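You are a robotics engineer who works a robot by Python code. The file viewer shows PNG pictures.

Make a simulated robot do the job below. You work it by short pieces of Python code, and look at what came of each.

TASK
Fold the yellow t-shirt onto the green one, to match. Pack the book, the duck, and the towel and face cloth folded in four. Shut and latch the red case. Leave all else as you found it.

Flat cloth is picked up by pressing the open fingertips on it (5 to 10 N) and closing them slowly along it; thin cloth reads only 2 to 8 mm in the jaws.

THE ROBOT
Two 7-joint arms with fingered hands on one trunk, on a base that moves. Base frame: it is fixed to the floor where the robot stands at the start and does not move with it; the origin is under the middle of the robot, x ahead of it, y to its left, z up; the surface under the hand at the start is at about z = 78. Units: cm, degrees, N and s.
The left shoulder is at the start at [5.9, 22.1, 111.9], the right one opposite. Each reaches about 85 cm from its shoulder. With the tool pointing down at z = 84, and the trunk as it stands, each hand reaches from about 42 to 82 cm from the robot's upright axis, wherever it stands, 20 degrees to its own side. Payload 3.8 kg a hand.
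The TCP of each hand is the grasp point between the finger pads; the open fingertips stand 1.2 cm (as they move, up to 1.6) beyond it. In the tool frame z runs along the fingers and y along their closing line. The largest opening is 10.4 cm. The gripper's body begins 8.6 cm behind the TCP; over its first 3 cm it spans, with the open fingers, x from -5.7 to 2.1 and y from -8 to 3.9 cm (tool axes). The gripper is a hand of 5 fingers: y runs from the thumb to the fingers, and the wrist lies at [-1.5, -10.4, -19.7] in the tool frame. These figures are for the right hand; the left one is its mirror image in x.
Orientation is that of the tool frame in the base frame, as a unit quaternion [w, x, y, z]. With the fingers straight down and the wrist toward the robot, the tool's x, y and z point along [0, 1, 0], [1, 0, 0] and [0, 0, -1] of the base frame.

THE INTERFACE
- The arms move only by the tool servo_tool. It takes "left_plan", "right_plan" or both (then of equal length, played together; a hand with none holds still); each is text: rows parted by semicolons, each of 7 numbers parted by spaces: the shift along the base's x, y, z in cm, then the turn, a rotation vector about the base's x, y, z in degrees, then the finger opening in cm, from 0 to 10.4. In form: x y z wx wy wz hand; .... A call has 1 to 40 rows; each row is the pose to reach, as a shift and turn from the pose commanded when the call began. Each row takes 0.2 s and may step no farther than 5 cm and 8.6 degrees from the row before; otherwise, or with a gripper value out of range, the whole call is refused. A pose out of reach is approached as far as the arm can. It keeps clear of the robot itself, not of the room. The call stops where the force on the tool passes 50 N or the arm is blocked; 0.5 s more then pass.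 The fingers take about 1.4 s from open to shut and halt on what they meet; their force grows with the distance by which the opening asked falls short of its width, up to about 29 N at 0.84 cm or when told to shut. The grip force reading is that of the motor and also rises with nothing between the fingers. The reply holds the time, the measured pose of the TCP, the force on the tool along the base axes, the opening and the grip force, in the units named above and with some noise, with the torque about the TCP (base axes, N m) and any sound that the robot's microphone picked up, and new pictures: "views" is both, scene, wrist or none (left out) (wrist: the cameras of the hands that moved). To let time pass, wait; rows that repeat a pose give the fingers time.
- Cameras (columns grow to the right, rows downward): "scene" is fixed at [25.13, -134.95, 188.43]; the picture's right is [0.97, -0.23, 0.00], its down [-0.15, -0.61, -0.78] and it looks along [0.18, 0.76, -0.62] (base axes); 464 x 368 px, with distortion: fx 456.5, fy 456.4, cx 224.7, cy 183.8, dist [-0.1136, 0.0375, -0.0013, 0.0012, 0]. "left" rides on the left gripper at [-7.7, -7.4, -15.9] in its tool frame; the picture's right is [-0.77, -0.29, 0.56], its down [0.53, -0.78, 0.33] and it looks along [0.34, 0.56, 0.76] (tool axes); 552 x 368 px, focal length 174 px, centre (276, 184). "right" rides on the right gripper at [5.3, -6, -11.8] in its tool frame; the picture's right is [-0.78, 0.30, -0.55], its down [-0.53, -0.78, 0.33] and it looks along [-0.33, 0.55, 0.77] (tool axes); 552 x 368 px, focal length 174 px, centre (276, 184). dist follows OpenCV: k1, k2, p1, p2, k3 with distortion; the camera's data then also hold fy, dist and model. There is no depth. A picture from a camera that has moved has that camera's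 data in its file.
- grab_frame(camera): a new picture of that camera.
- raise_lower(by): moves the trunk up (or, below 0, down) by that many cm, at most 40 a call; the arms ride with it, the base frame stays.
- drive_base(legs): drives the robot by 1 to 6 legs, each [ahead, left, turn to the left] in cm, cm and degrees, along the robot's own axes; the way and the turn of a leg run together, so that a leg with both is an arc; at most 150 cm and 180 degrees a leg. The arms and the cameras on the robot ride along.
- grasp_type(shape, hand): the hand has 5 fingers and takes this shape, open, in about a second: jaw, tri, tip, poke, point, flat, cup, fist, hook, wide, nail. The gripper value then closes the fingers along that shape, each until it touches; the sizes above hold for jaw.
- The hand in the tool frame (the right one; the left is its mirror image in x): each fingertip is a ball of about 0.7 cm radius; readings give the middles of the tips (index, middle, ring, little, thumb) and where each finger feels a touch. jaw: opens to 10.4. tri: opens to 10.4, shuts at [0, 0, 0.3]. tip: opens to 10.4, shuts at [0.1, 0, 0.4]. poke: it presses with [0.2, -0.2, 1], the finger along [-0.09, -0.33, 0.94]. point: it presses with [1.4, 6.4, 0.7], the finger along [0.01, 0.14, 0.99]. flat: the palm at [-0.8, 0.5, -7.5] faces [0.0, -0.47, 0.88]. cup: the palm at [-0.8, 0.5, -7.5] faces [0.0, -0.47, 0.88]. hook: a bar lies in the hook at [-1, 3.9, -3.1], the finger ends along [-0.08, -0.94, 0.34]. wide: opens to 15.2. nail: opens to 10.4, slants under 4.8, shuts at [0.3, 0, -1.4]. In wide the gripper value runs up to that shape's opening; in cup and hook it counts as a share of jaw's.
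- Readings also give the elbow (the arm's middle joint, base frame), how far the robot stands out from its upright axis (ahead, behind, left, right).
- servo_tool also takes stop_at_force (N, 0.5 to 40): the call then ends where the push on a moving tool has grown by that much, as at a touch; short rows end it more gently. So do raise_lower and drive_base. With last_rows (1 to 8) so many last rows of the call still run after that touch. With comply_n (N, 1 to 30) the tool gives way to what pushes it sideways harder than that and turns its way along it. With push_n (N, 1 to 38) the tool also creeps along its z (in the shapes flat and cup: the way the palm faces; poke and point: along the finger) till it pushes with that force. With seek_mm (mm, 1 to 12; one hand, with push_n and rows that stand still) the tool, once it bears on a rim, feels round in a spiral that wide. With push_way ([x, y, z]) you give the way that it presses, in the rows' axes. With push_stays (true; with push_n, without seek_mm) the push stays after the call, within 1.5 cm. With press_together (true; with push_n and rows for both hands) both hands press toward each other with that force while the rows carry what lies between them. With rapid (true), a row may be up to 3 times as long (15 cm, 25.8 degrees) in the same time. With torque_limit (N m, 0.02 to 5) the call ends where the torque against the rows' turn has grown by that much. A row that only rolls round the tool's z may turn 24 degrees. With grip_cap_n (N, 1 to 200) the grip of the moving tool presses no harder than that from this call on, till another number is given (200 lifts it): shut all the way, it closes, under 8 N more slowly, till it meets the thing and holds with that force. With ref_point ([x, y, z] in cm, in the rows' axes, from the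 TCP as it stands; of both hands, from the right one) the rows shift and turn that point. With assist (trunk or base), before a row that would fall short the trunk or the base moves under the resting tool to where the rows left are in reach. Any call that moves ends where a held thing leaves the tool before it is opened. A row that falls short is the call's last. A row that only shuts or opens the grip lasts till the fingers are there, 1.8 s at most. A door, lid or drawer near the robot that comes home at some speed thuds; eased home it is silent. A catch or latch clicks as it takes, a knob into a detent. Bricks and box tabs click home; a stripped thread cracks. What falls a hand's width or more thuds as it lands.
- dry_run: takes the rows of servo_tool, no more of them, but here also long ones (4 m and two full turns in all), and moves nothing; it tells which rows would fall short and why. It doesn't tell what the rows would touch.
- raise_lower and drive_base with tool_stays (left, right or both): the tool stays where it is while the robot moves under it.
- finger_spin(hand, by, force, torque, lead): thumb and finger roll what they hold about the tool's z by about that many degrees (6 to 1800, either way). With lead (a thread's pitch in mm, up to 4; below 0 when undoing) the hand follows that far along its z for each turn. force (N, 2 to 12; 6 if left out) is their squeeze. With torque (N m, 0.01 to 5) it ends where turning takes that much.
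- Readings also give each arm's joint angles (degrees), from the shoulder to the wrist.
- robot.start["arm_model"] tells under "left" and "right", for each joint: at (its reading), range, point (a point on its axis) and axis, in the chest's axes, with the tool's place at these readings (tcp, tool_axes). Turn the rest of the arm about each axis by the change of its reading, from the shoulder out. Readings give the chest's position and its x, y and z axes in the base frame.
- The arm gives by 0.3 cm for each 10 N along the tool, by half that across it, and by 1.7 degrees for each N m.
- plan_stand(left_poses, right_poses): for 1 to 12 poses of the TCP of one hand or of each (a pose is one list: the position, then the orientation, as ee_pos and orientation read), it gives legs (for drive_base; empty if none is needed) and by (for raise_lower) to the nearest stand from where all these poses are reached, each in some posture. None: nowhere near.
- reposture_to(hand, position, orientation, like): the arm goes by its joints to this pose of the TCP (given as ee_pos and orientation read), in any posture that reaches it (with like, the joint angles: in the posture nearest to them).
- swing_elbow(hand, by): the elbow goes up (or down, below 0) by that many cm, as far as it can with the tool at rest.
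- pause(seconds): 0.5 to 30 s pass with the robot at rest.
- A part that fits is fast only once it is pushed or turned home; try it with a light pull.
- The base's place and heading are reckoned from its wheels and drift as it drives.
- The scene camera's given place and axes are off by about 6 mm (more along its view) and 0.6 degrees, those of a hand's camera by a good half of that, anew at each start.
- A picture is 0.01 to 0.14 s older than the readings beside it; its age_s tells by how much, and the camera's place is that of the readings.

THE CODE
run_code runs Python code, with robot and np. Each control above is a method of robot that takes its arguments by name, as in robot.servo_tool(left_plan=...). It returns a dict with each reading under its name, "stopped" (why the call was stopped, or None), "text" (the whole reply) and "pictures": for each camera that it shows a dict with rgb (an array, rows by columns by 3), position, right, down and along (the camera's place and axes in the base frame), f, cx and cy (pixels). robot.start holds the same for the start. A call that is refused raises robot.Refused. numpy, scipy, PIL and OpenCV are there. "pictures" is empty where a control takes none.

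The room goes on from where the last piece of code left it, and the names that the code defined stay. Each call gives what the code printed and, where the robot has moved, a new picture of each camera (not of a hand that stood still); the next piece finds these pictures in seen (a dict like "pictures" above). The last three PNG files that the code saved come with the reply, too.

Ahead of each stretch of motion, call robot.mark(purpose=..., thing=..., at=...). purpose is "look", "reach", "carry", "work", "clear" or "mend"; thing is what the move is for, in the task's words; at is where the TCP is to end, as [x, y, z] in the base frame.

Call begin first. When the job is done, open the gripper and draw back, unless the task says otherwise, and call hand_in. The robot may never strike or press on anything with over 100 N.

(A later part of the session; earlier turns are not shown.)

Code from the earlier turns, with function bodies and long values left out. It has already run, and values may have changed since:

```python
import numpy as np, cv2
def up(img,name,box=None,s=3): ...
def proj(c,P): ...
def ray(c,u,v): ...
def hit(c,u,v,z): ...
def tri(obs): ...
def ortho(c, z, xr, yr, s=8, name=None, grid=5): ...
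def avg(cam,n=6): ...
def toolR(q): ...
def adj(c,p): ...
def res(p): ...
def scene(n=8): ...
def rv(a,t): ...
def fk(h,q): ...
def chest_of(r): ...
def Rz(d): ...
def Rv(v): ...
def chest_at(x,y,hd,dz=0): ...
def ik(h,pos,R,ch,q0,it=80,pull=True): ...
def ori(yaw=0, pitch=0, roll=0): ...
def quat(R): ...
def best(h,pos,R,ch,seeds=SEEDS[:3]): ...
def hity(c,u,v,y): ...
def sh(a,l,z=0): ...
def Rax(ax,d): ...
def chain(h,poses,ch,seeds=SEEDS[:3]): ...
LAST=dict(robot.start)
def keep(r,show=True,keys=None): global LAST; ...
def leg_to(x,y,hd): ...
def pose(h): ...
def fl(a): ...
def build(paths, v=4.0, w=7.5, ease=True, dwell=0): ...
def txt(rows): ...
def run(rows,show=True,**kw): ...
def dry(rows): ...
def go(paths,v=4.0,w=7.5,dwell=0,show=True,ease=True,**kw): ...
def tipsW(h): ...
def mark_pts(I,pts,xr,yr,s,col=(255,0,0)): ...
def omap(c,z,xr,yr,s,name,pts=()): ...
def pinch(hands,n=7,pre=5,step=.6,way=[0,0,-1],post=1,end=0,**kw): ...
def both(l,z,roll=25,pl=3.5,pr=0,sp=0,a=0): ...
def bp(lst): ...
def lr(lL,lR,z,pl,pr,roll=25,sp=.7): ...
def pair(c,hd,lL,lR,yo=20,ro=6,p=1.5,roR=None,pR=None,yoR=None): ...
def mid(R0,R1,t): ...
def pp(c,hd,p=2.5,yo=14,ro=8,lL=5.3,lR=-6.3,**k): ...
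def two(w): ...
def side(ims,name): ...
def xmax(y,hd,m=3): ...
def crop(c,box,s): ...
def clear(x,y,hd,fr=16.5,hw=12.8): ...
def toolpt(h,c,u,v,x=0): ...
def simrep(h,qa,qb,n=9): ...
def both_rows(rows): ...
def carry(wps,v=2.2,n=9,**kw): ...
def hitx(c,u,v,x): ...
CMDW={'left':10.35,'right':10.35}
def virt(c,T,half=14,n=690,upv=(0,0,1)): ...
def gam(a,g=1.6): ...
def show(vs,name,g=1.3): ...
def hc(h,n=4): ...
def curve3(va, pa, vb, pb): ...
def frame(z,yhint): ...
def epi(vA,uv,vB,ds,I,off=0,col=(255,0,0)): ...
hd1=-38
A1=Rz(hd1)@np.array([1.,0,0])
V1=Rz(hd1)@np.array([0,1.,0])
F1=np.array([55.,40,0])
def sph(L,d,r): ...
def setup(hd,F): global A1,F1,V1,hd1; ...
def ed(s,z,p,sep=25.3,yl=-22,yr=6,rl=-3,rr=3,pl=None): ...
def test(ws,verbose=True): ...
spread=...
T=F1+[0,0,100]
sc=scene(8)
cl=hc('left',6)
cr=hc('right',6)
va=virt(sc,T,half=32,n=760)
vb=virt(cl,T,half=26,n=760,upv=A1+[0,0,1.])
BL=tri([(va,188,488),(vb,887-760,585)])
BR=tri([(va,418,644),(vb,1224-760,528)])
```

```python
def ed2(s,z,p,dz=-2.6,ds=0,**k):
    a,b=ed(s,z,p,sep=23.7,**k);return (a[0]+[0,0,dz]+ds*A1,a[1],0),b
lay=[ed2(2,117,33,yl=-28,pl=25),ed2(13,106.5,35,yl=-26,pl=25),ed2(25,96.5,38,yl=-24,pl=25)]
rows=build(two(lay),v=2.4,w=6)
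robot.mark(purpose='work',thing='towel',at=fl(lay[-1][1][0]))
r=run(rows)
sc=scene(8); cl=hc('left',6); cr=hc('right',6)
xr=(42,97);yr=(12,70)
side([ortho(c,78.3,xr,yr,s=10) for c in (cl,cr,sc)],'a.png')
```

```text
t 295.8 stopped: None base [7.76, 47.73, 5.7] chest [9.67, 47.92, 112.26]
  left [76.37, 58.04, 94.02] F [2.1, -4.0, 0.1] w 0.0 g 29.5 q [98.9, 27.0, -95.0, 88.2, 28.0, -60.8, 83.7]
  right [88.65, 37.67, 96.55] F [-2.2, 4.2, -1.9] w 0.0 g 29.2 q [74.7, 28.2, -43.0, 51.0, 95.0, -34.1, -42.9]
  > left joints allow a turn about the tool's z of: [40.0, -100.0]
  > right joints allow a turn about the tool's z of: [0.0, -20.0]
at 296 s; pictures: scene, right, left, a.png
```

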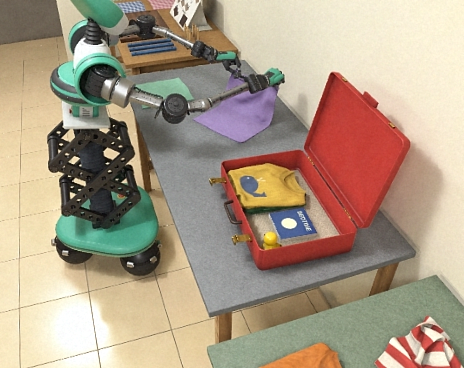

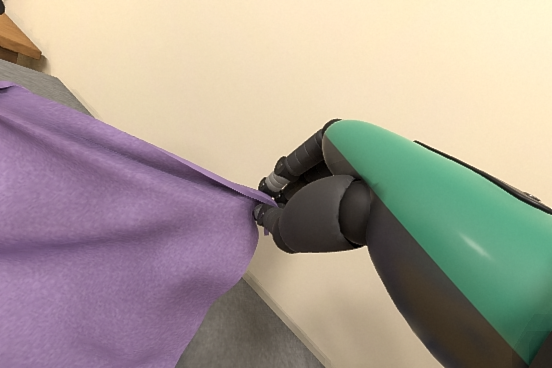

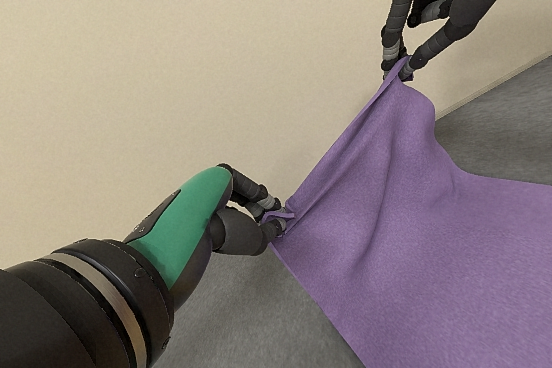

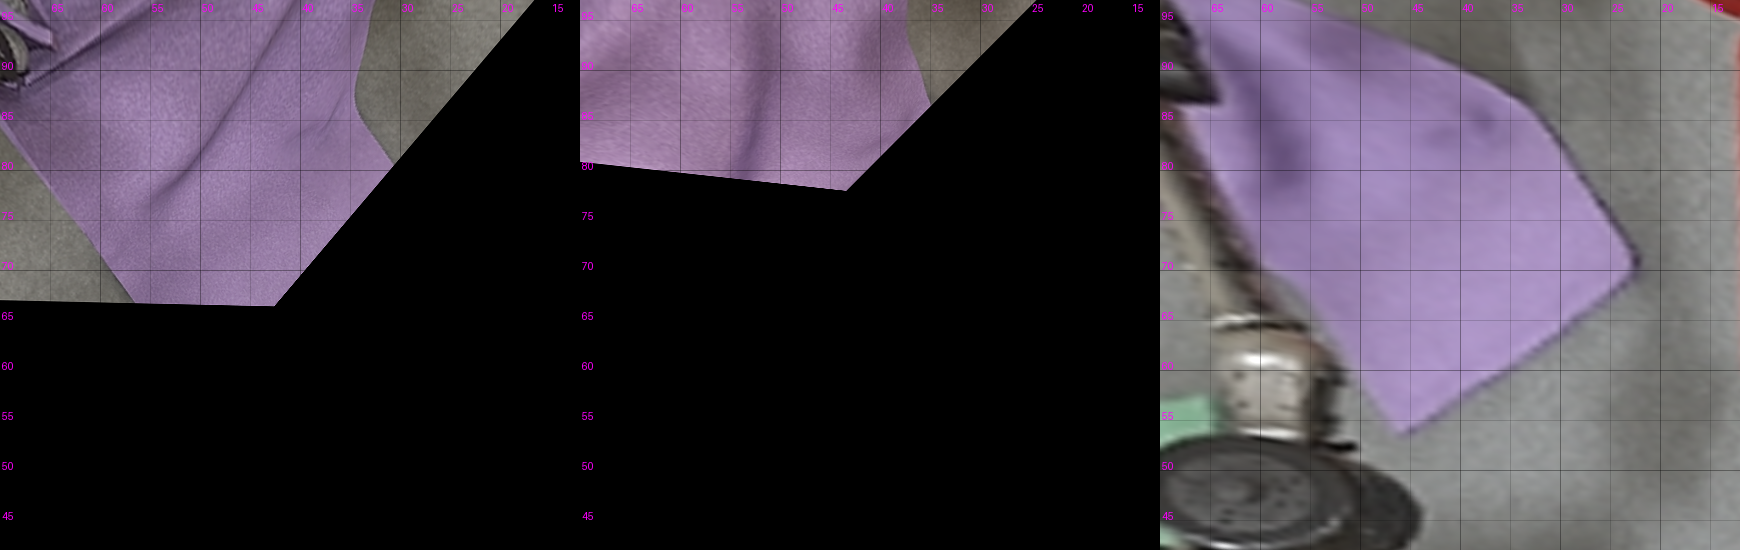

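```python
sc=scene(8); cl=hc('left',6); cr=hc('right',6)
side([ortho(c,78.3,xr,yr,s=10) for c in (cl,cr,sc)],'a.png')
show([virt(sc,(70,40,85),half=28,n=800)],'b.png')
```

```text
at 296 s; pictures: a.png, b.png
```

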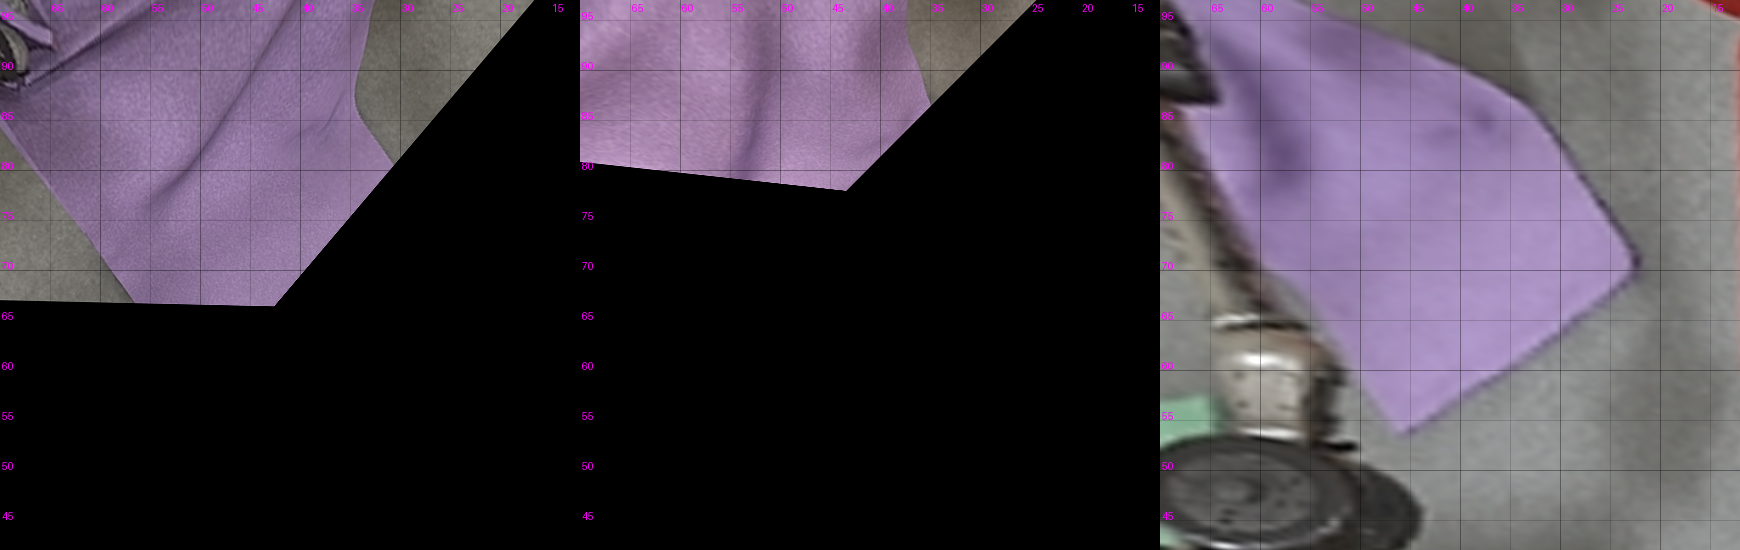

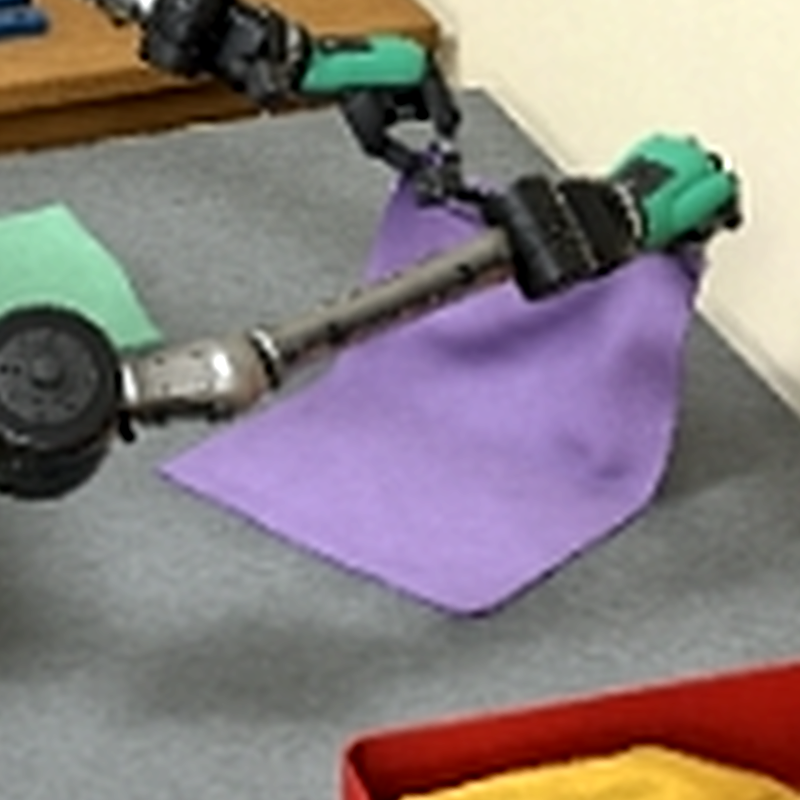

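```python
CL=np.array([53.0,46.9,0]);CR=np.array([69.9,23.1,0]);setup(35.3,(CL+CR)/2)
def ed3(sl,zl,sr,zr,pl=25,pr=30,vl=12.3,vr=-10.7):
    return (F1+sl*A1+vl*V1+[0,0,zl],ori(hd1-26,pl,-3),0),(F1+sr*A1+vr*V1+[0,0,zr],ori(hd1+3,pr,0),0)
back=[ed3(17,93,16,95.3,pr=35),ed3(11,90,9,91.6,pr=32),ed3(6.6,84.8,4.4,85.4)]
rows=build(two(back),v=2.2,w=6);_=dry(rows)
robot.mark(purpose='work',thing='towel',at=fl(ed3(4.3,80.5,1.9,80.5)[1][0]))
r=run(rows)
sc=scene(8); cl=hc('left',6); cr=hc('right',6)
xr=(42,92);yr=(14,66)
side([ortho(c,78.3,xr,yr,s=11) for c in (cl,cr,sc)],'a.png')
```

```text
dry 13 rows: every row is in reach
left fingertips at the last pose, as now bent (base frame): [[60.8, 48.3, 84.6], [59.4, 49.9, 84.4], [56.1, 51.3, 90.2], [55.7, 52.5, 90.6], [59.4, 48.6, 84.3]]
right fingertips at the last pose, as now bent (base frame): [[71.4, 29.9, 85.4], [71.8, 27.9, 85.4], [69.8, 24.4, 90.9], [70.4, 23.3, 91.2], [70.9, 28.8, 85.2]]
t 299.0 stopped: None base [7.76, 47.73, 5.7] chest [9.62, 47.91, 112.37]
  left [59.62, 49.02, 84.61] F [0.7, -1.5, -0.8] w 0.0 g 29.0 q [89.4, 20.3, -103.5, 111.8, 12.7, -88.9, 105.8]
  right [71.23, 28.69, 85.44] F [-0.7, 1.7, -0.7] w 0.0 g 29.4 q [46.1, 66.7, -48.3, 98.3, 91.7, -17.1, -23.7]
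  > left joints allow a turn about the tool's z of: [100.0, -80.0]
  > right joints allow a turn about the tool's z of: [0.0, 0.0]
at 299 s; pictures: scene, right, left, a.png
```

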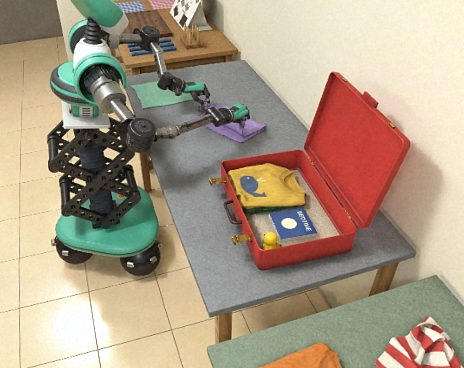

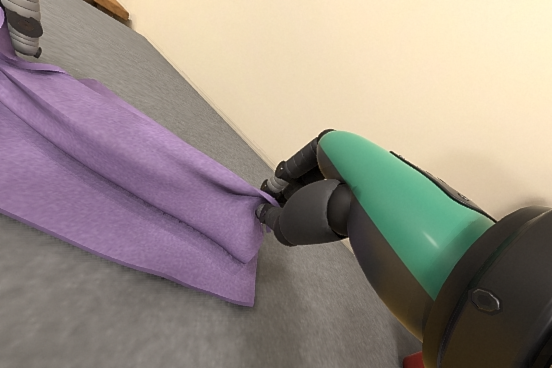

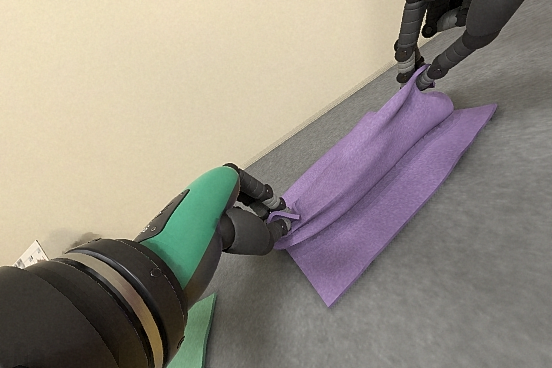

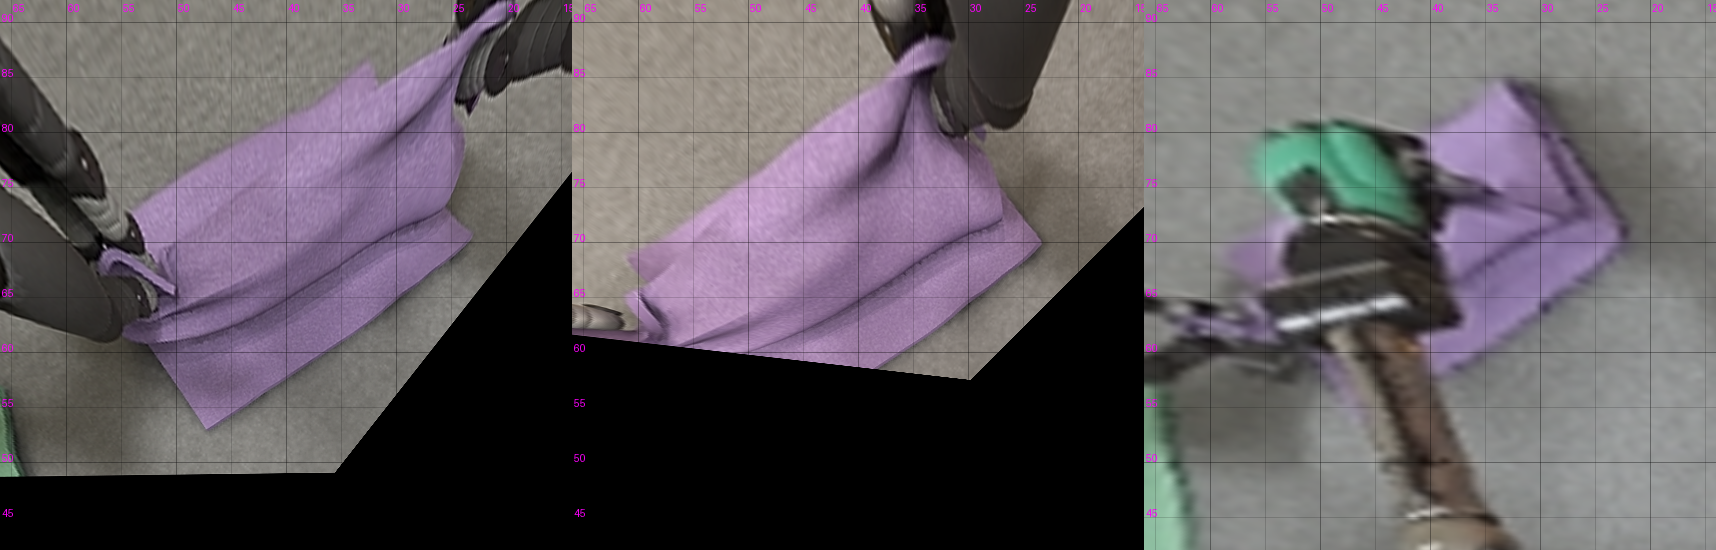

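```python
CL=np.array([53.0,47.2,0]);CR=np.array([70.0,23.3,0]);setup(35.3,(CL+CR)/2)
upw=[ed3(13,90.5,12,92.8,pr=34),ed3(20,94.8,20,97.6,pr=38),ed3(24,94.2,24,96.6,pr=40)]
dn=[ed3(19,92.6,19,94.8,pr=37),ed3(11.5,85.8,11,87.2,pr=33),ed3(7,82,5.5,82.4,pr=31),ed3(4.4,80.9,2.0,80.9,pr=30)]
robot.mark(purpose='mend',thing='towel',at=fl(dn[-1][1][0]))
r=go(two(upw),v=2.6,w=6,show=False)
print(r['stopped'])
r=go(two(dn),v=2.0,w=6)
sc=scene(8); cl=hc('left',6); cr=hc('right',6)
side([ortho(c,78.8,xr,yr,s=11) for c in (cl,cr,sc)],'a.png')
```

```text
None
t 305.8 stopped: None base [7.76, 47.73, 5.7] chest [9.65, 47.91, 112.29]
  left [57.94, 47.88, 80.89] F [0.3, -0.9, -1.1] w 0.0 g 29.1 q [83.9, 18.0, -105.6, 110.2, 6.5, -90.4, 108.4]
  right [69.28, 27.72, 80.96] F [-0.3, 1.3, -0.2] w 0.0 g 28.9 q [36.9, 66.6, -44.5, 98.0, 100.5, -13.3, -36.4]
  > left joints allow a turn about the tool's z of: [110.0, -80.0]
  > right joints allow a turn about the tool's z of: [0.0, 0.0]
at 306 s; pictures: scene, right, left, a.png
```

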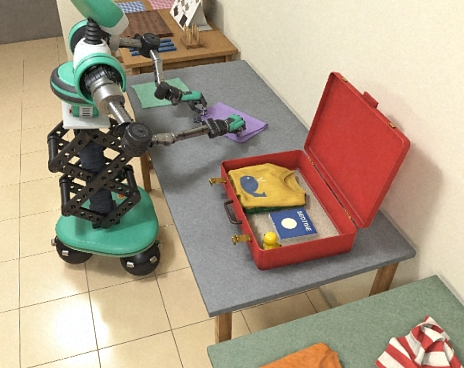

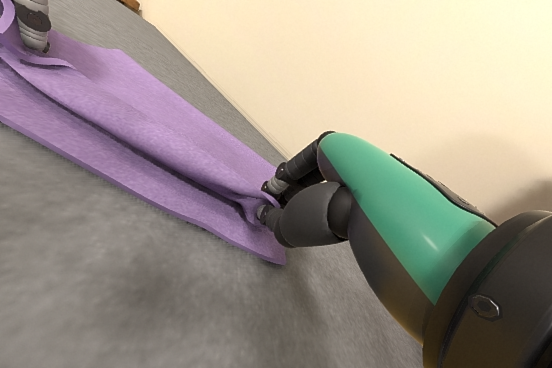

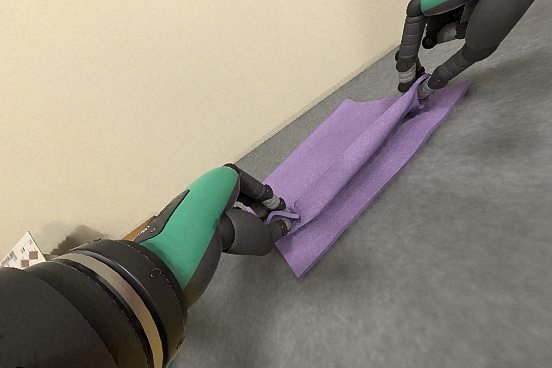

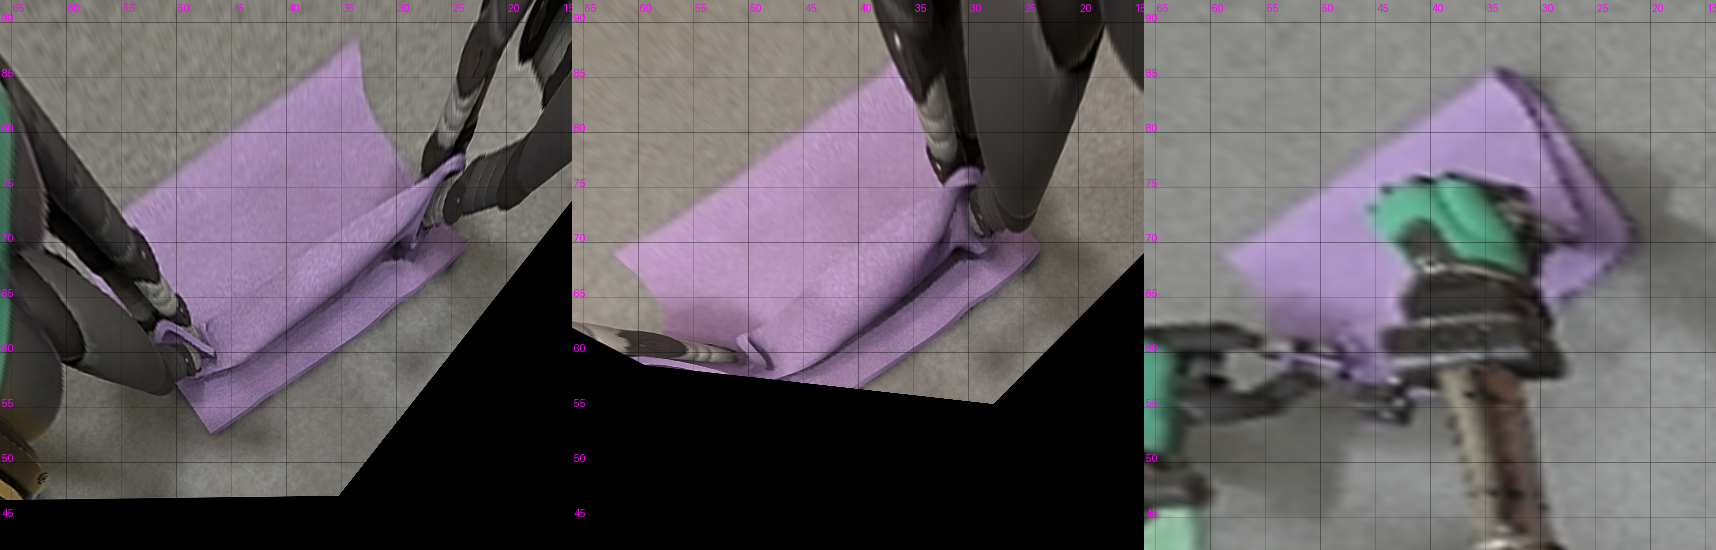

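```python
Lp=pose('left')[0];Rp=pose('right')[0]
show([virt(cl,Lp,half=7,n=600),virt(cr,Lp,half=7,n=600)],'a.png')
show([virt(cl,Rp,half=7,n=600),virt(cr,Rp,half=7,n=600)],'b.png')
show([virt(sc,(Lp+Rp)/2+5*A1,half=22,n=700)],'c.png')
print(tipsW('left').round(1),tipsW('right').round(1))
```

```text
[[59.  47.1 80.8]
 [57.7 48.8 80.7]
 [54.3 50.3 86.4]
 [53.8 51.3 86.8]
 [57.7 47.4 80.5]] [[69.5 28.9 80.9]
 [69.9 26.9 81. ]
 [68.  23.5 86.5]
 [68.4 22.4 86.8]
 [69.  27.8 80.8]]
at 306 s; pictures: a.png, b.png, c.png
```

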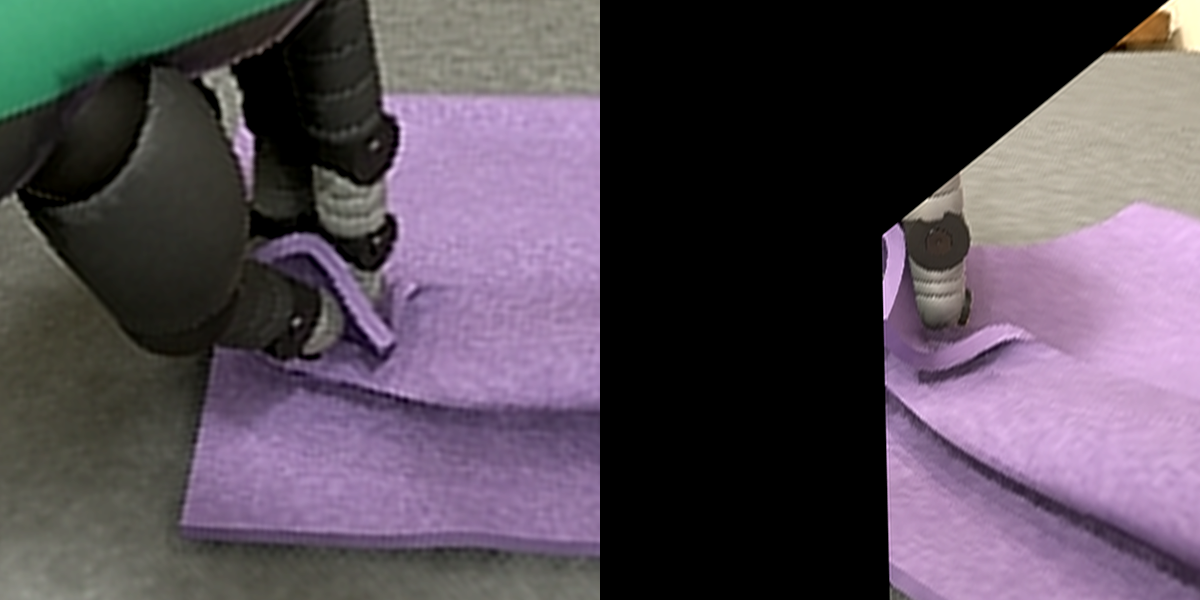

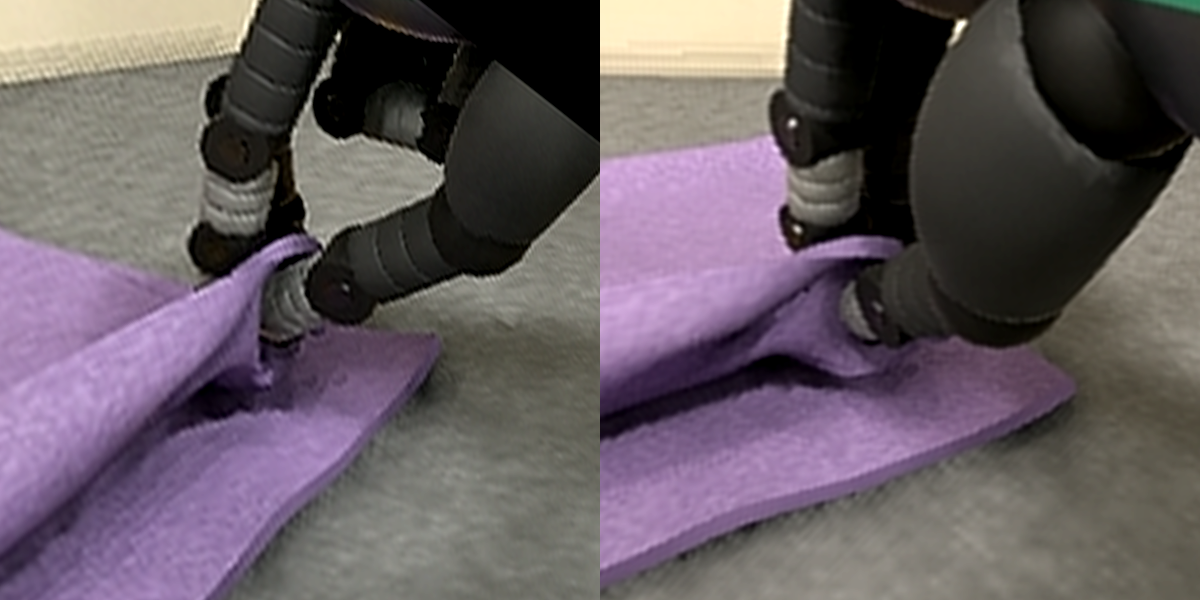

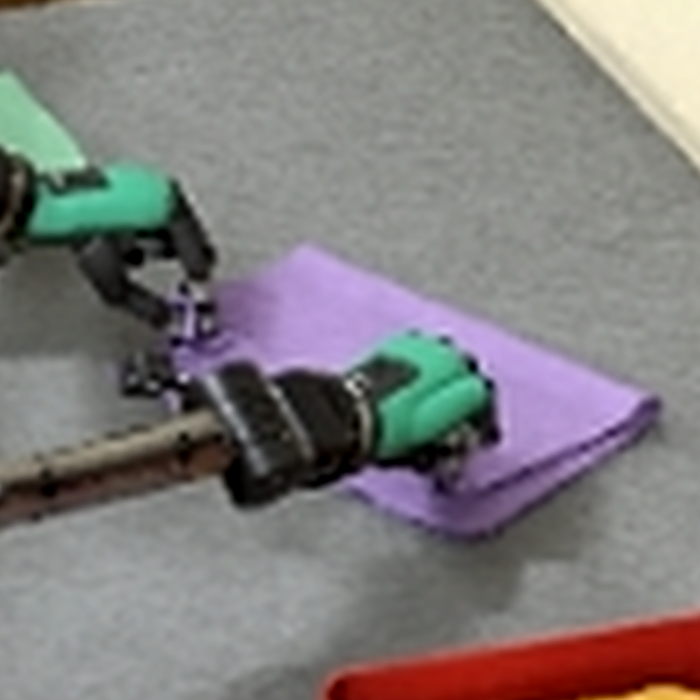

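```python
def w3(a,w): return (a[0][0],a[0][1],w),(a[1][0],a[1][1],w)
rel=[w3(ed3(4.0,80.7,1.7,80.8),1.4),w3(ed3(2.2,80.6,0.2,80.7,vl=12.8,vr=-11.4),2.6),w3(ed3(-2.0,80.6,-3,80.7,vl=13.3,vr=-12.4),2.8),w3(ed3(-3.5,88,-4.5,88,pl=15,pr=18,vl=13,vr=-12),4.5)]
rows=build(two(rel),v=[0.3,1.0,1.4,3.0],w=6);_=dry(rows)
robot.mark(purpose='clear',thing='towel',at=fl(rel[-1][1][0]))
r=run(rows)
sc=scene(8); cl=hc('left',6); cr=hc('right',6)
side([ortho(c,78.8,xr,yr,s=11) for c in (cl,cr,sc)],'a.png')
```

```text
dry 10 rows: every row is in reach
left fingertips at the last pose, as now bent (base frame): [[52.2, 43.1, 87.8], [50.8, 44.7, 87.8], [48.5, 46.3, 94.0], [48.1, 47.5, 94.4], [50.7, 43.4, 87.7]]
right fingertips at the last pose, as now bent (base frame): [[64.9, 24.1, 87.8], [65.4, 22.0, 88.0], [64.4, 19.4, 94.2], [65.0, 18.3, 94.5], [64.4, 23.0, 87.9]]
t 308.7 stopped: None base [7.76, 47.73, 5.7] chest [9.62, 47.91, 112.31]
  left [51.08, 43.91, 88.02] F [-0.2, 0.0, -0.9] w 4.37 g 0.1 q [85.6, 12.9, -93.1, 119.3, 23.2, -104.4, 103.2]
  right [64.78, 22.79, 88.05] F [0.3, 0.5, -0.2] w 4.3 g 0.0 q [40.1, 82.4, -39.4, 108.8, 95.7, -30.0, -18.4]
  > left joints allow a turn about the tool's z of: [270.0, -60.0]
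  > right joints allow a turn about the tool's z of: [0.0, -160.0]
at 309 s; pictures: scene, right, left, a.png
```

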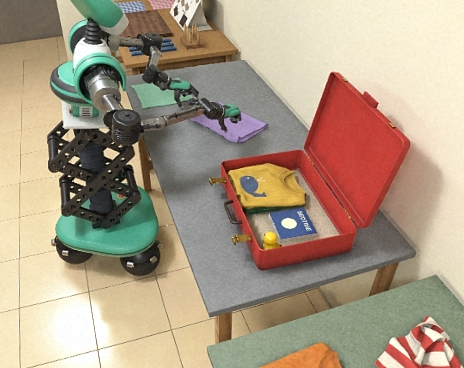

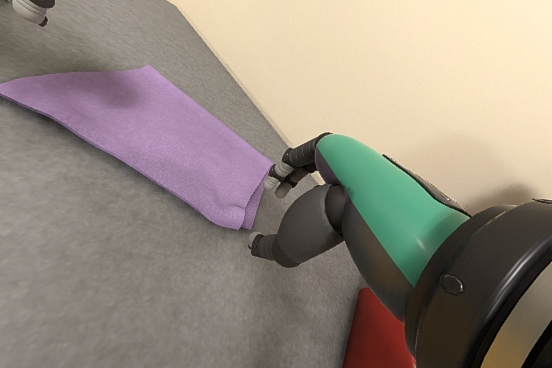

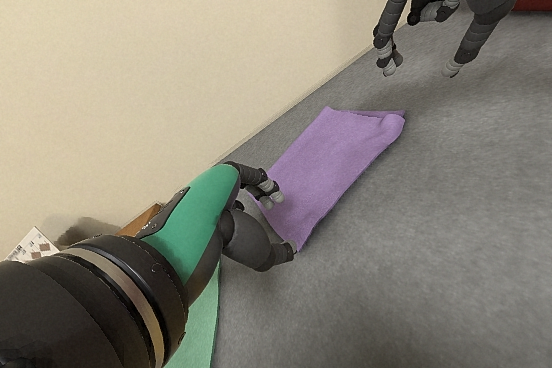

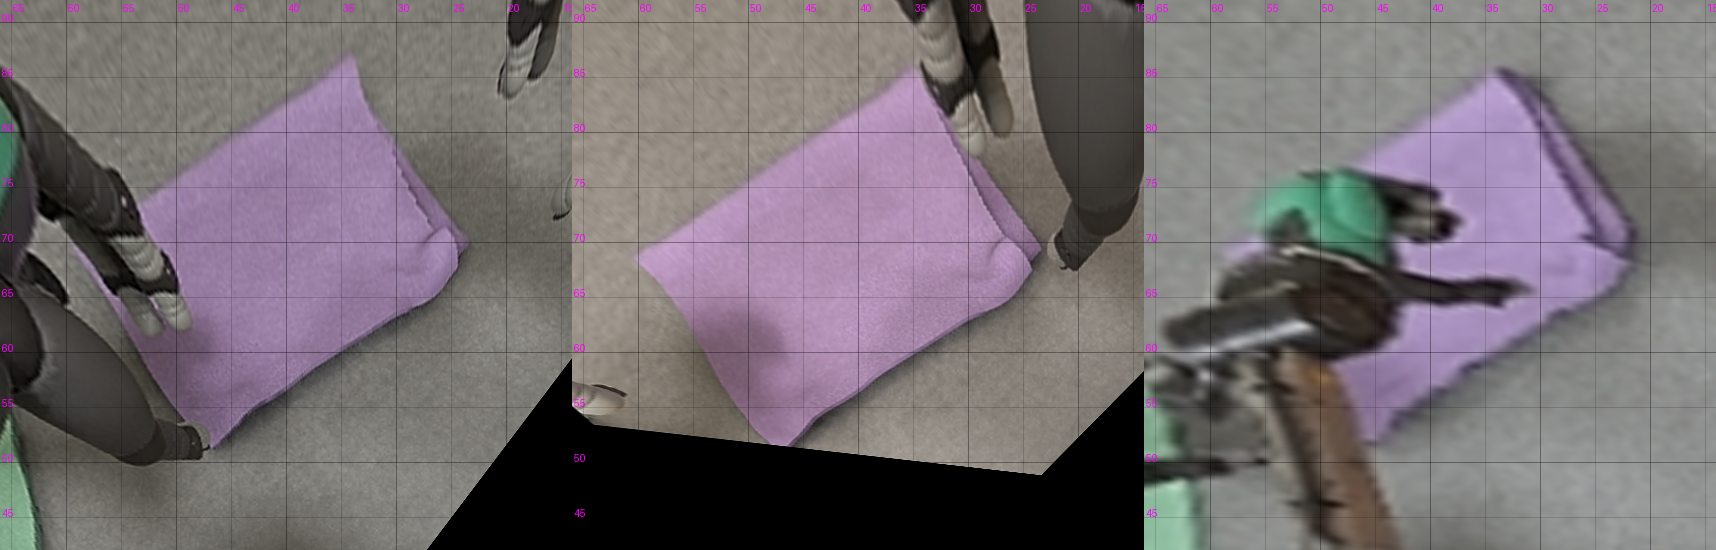

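```python
C2=np.array([68.9,41.2,0]);hd2=-55
def prr(c,hd,z,w,yl=-6,yr=20,rl=-4,rr=11,p=2.5,lL=5.8,lR=-6.0):
    v=Rz(hd)@np.array([0,1.,0]);c=np.array([c[0],c[1],z])
    return (c+lL*v,ori(hd+yl,p,rl),w),(c+lR*v,ori(hd+yr,p,rr),w)
m1=prr(C2,hd2,86,5.5);m2=prr(C2,hd2,80.4,5.5);m3=prr(C2,hd2,97,0)
Lp,LR=pose('left');Rp,RR=pose('right')
m0=(((63,49,89),mid(LR,m1[0][1],.55),5.5),((64.5,29,89),mid(RR,m1[1][1],.55),5.5))
print(test([m0,m1,m2,m3]))
rows=build(two([m0,m1,m2,m3]),v=3.5,w=7.5);_=dry(rows)
```

```text
Traceback (most recent call last):
  File "code117", line 8, in <module>
    print(test([m0,m1,m2,m3]))
          ~~~~^^^^^^^^^^^^^^^
  File "code106", line 13, in test
    if verbose:print(h,w[i][0].round(1),q.round(0),round(e,2),round(mg),'elbow',P[3].round(0))
                       ^^^^^^^^^^^^^
AttributeError: 'tuple' object has no attribute 'round'. Did you mean: 'count'?
at 309 s; pictures: none, as the robot has not moved
```

```python
def test(ws,verbose=True,ch=None,hands=('left','right')):
    ch=chest_of(LAST) if ch is None else ch;out=[]
    for i,h in enumerate(hands):
        q=np.array(LAST[h+'_joint angles'])
        for w in ws:
            q,e,mg,P=ik(h,np.array(w[i][0],float),w[i][1],ch,q,40)
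            if verbose:print(h,np.round(w[i][0],1),q.round(0),round(e,2),round(mg),'elbow',P[3].round(0))
            out.append(mg if e<.3 else -e)
    return np.round(out)
print(test([m0,m1,m2,m3]))
rows=build(two([m0,m1,m2,m3]),v=3.5,w=7.5);_=dry(rows)
```

```text
left [63 49 89] [ 87.  31. -82. 102.  52. -56.  43.] 0.0 42 elbow [ 36.  85. 106.]
left [73.7 44.5 86. ] [ 87.  -5. -67.  29.  91. -61. -41.] 0.0 18 elbow [ 40.  68. 106.]
left [73.7 44.5 80.4] [ 86. -14. -64.  11.  93. -57. -54.] 0.02 9 elbow [ 39.  63. 106.]
left [73.7 44.5 97. ] [ 97.  -5. -63.  31.  90. -70. -35.] 0.0 18 elbow [ 41.  68. 111.]
right [64.5 29.  89. ] [ 47.  67. -41. 123.  37. -64.  63.] 0.0 21 elbow [ 28.   1. 102.]
right [64.  37.8 86. ] [ 64.  41. -61. 113.  25. -99.  99.] 0.0 16 elbow [37. 11. 99.]
right [64.  37.8 80.4] [ 61.  42. -67. 110.  21. -92. 103.] 0.0 23 elbow [36. 11. 98.]
right [64.  37.8 97. ] [101.  46. -84. 114.  52. -98. 107.] 0.0 17 elbow [ 40.   9. 112.]
[42. 18.  9. 18. 21. 16. 23. 17.]
dry 24 rows: every row is in reach
left fingertips at the last pose, as now bent (base frame): [[74.3, 41.5, 96.7], [75.7, 42.3, 96.6], [75.7, 46.7, 102.3], [76.7, 47.3, 102.8], [72.2, 47.1, 96.5]]
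right fingertips at the last pose, as now bent (base frame): [[66.8, 36.8, 96.8], [65.9, 35.5, 96.5], [61.2, 35.4, 101.9], [60.4, 34.5, 102.3], [61.4, 39.5, 96.5]]
at 309 s; pictures: scene
```

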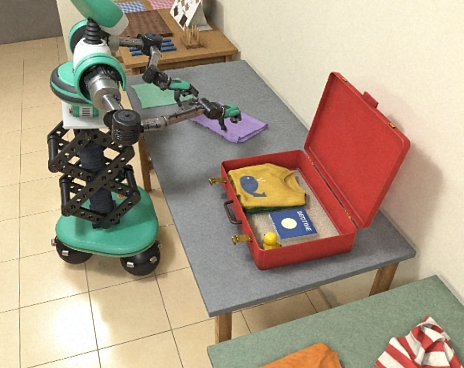

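```python
robot.mark(purpose='reach',thing='towel',at=fl(m2[1][0]))
for h in ('left','right'):
    keep(robot.grasp_type(shape='jaw',hand=h),False);CMDW[h]=10.35
m1=prr(C2,hd2,86.4,5.5)
r=go(two([m0,m1]),v=3.2,w=7.5)
sc=scene(8); cl=hc('left',6); cr=hc('right',6)
ims=[ortho(c,78.7,xr,yr,s=11) for c in (cl,cr)]
for I in ims: mark_pts(I,[pose('left')[0],pose('right')[0]],xr,yr,11)
side(ims,'a.png')
print(tipsW('left').round(1),tipsW('right').round(1))
```

```text
t 313.7 stopped: None base [7.76, 47.73, 5.7] chest [9.64, 47.87, 112.32]
  left [73.62, 44.36, 86.33] F [0.3, 1.6, 0.6] w 5.47 g 0.0 q [90.7, -4.1, -78.3, 29.7, 102.6, -58.3, -40.7]
  right [64.02, 37.77, 86.38] F [0.6, 0.1, -0.1] w 5.45 g 0.0 q [55.0, 36.3, -50.4, 113.2, 17.9, -102.7, 91.1]
  > left joints allow a turn about the tool's z of: [0.0, -100.0]
  > right joints allow a turn about the tool's z of: [80.0, -250.0]
[[74.8 41.  86.1]
 [76.2 41.9 86. ]
 [77.8 42.6 86.2]
 [79.2 43.3 87.4]
 [71.9 47.4 85.9]] [[67.2 36.4 86.2]
 [66.3 34.9 85.9]
 [65.3 33.5 86. ]
 [64.5 32.  86.9]
 [61.2 39.9 86. ]]
at 314 s; pictures: scene, right, left, a.png
```

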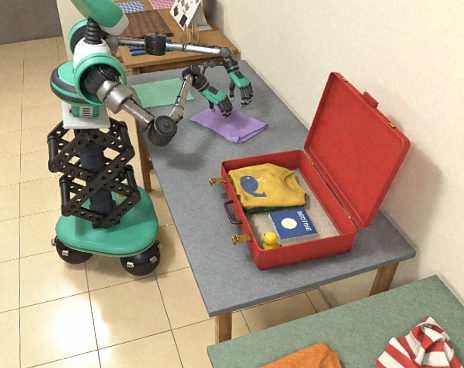

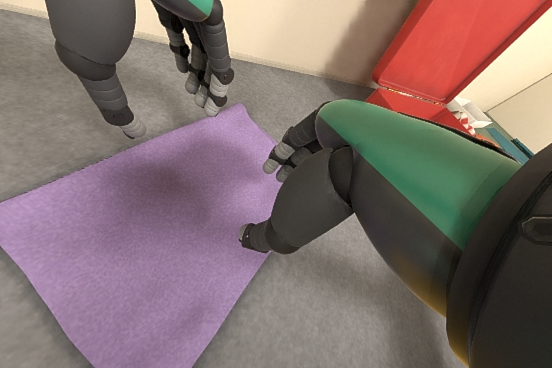

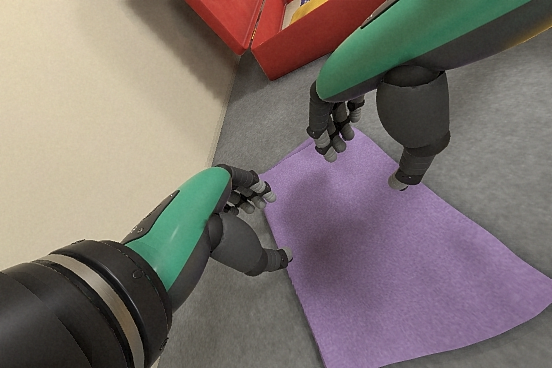

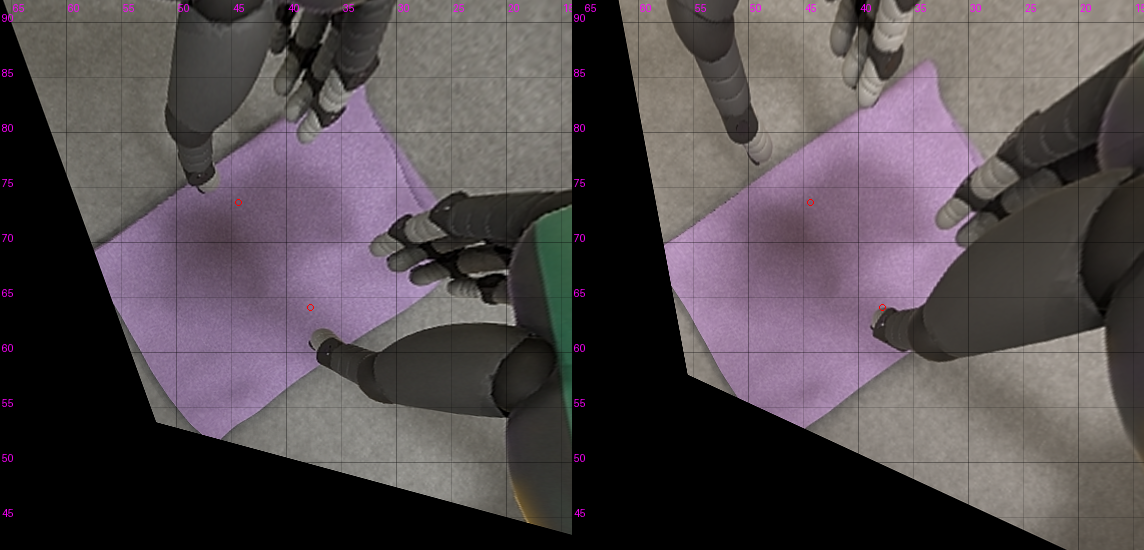

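```python
r=keep(robot.raise_lower(by=-5.5))
sh=0.5*np.array([.57,-.82,0])
a,b=prr(C2+sh,hd2,80.2,5.5)
r=go({'left':[a],'right':[b]},v=1.0,ease=False,show=False)
r=pinch(['left','right'],n=7,pre=4)
cl=hc('left',6); cr=hc('right',6)
show([virt(cr,pose('left')[0],half=7,n=600),virt(cl,pose('right')[0],half=7,n=600)],'a.png')
```

```text
t 315.8 stopped: the arm was blocked (right forearm on something outside, right, 0.78 m up); the commanded pose is now the measured one base [7.78, 47.73, 5.7] chest [11.35, 48.14, 107.62]
  left [73.59, 44.58, 81.01] F [0.4, 1.9, 0.6] w 5.47 g 0.1 q [81.4, -3.8, -47.7, 41.8, 68.1, -68.1, -35.0]
  right [64.27, 37.42, 81.43] F [0.5, -0.1, 0.3] w 5.47 g 0.1 q [44.9, 26.7, -35.6, 116.4, 4.1, -107.0, 77.6]
  > the right forearm leant on something, up to 97 N
  > hardest press of base, trunk or arm so far: 48 N
  > stops so far: 1
t 323.1 stopped: None base [7.77, 47.73, 5.7] chest [11.34, 48.28, 107.56]
  left [73.98, 44.02, 79.23] F [1.8, 2.3, 7.5] w 0.81 g 29.2 q [81.8, -4.4, -51.8, 38.9, 71.5, -63.8, -37.0]
  right [64.55, 37.27, 79.38] F [1.8, 0.1, 6.6] w 1.13 g 29.3 q [42.1, 27.8, -35.9, 115.9, 2.8, -102.5, 78.5]
  > left_mean force: [-0.15, 0.26, 5.78]
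  > right_mean force: [2.23, -0.15, 5.6]
  > left joints allow a turn about the tool's z of: [10.0, -100.0]
  > right joints allow a turn about the tool's z of: [20.0, -260.0]
  > the right forearm leant on something, up to 28 N
  > hardest press of base, trunk or arm so far: 48 N
  > stops so far: 1
at 323 s; hardest press of base, trunk or arm so far: 48 N; pictures: scene, right, left, a.png
```

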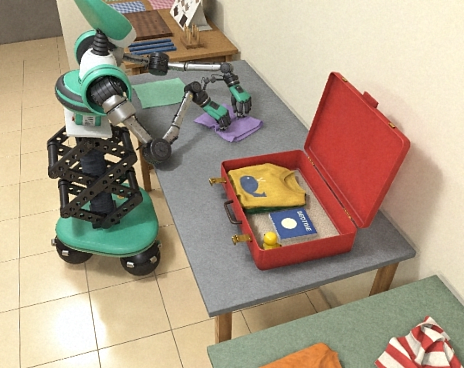

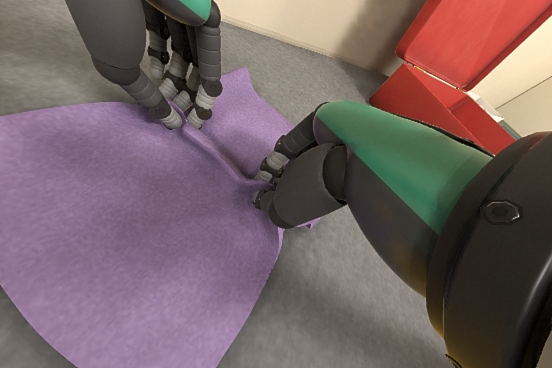

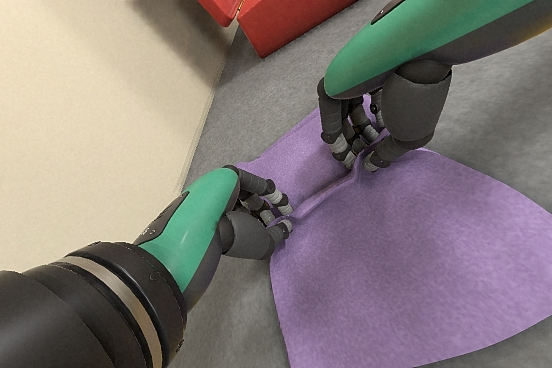

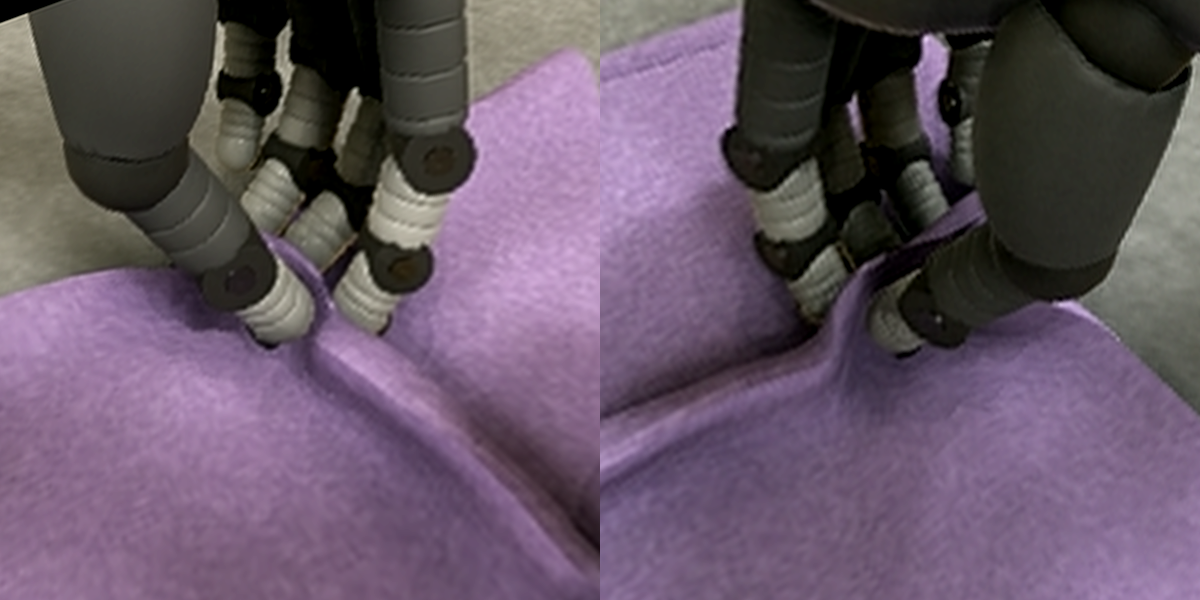

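```python
print(LAST['right_elbow'],LAST['left_elbow'])
robot.mark(purpose='mend',thing='towel',at=fl(pose('right')[0]))
r=keep(robot.swing_elbow(hand='right',by=12))
print(LAST['right_elbow'],LAST['left_elbow'])
```

```text
[33.41, 15.9, 84.29] [40.91, 68.7, 97.51]
t 324.7 stopped: None base [7.76, 47.73, 5.7] chest [11.26, 48.13, 107.57]
  left [73.87, 43.87, 79.31] F [-2.2, 1.6, 8.0] w 0.46 g 28.7 q [81.8, -4.4, -51.8, 39.0, 71.6, -64.0, -36.9]
  right [64.4, 37.31, 79.38] F [2.9, 0.9, 7.6] w 0.92 g 29.4 q [74.2, 46.5, -72.8, 115.9, 28.6, -94.8, 106.4]
  > the right forearm leant on something, up to 29 N
  > hardest press of base, trunk or arm so far: 48 N
  > stops so far: 1
[39.02, 9.3, 96.5] [40.91, 68.7, 97.51]
at 325 s; hardest press of base, trunk or arm so far: 48 N; pictures: scene, left
```

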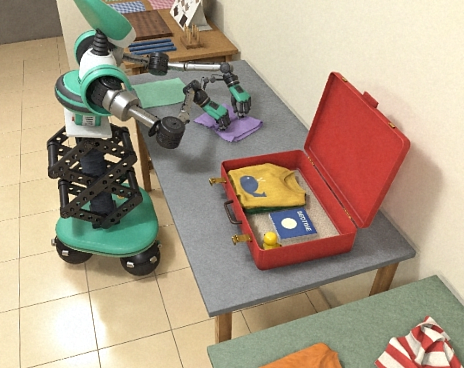

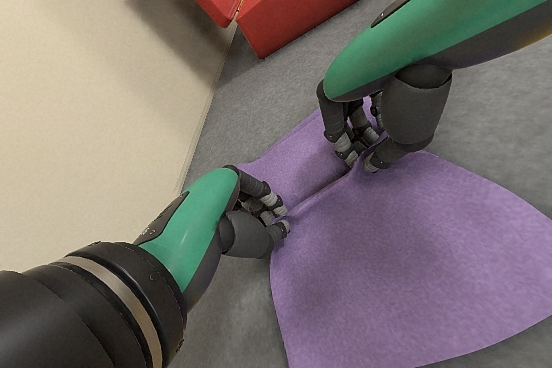

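```python
_keep0=keep
class Halt(Exception): pass
def keep(r,show=True,keys=None):
    bad=bool(r.get('stopped')) or 'leant' in r['text']
    _keep0(r,show or bad)
    if show or bad: print('  elbows',LAST['left_elbow'],LAST['right_elbow'])
    if bad and not ALLOW[0]: raise Halt(str(r.get('stopped')))
    return r
ALLOW=[False]
Lp,LR=pose('left');Rp,RR=pose('right')
robot.mark(purpose='work',thing='towel',at=fl(Rp+[0,0,10]))
r=go({'left':[(Lp+[-.3,0,10],LR,0)],'right':[(Rp+[0,0,10],RR,0)]},v=1.6)
sc=scene(8); cl=hc('left',6); cr=hc('right',6)
show([virt(sc,(69,41,83),half=18,n=700)],'a.png')
```

```text
t 326.7 stopped: None base [7.76, 47.73, 5.7] chest [11.43, 48.09, 107.64]
  left [73.68, 43.97, 88.8] F [0.3, 1.7, 0.4] w 0.3 g 28.7 q [91.3, -0.8, -56.9, 45.1, 78.8, -69.8, -28.5]
  right [64.34, 37.25, 88.79] F [0.1, 0.1, -0.5] w 0.92 g 28.6 q [82.6, 45.9, -65.9, 118.2, 39.0, -104.3, 101.4]
  > left joints allow a turn about the tool's z of: [10.0, -100.0]
  > right joints allow a turn about the tool's z of: [70.0, -260.0]
  > hardest press of base, trunk or arm so far: 48 N
  > stops so far: 1
  elbows [42.01, 70.49, 102.0] [40.49, 9.58, 99.79]
at 327 s; hardest press of base, trunk or arm so far: 48 N; pictures: scene, right, left, a.png
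```

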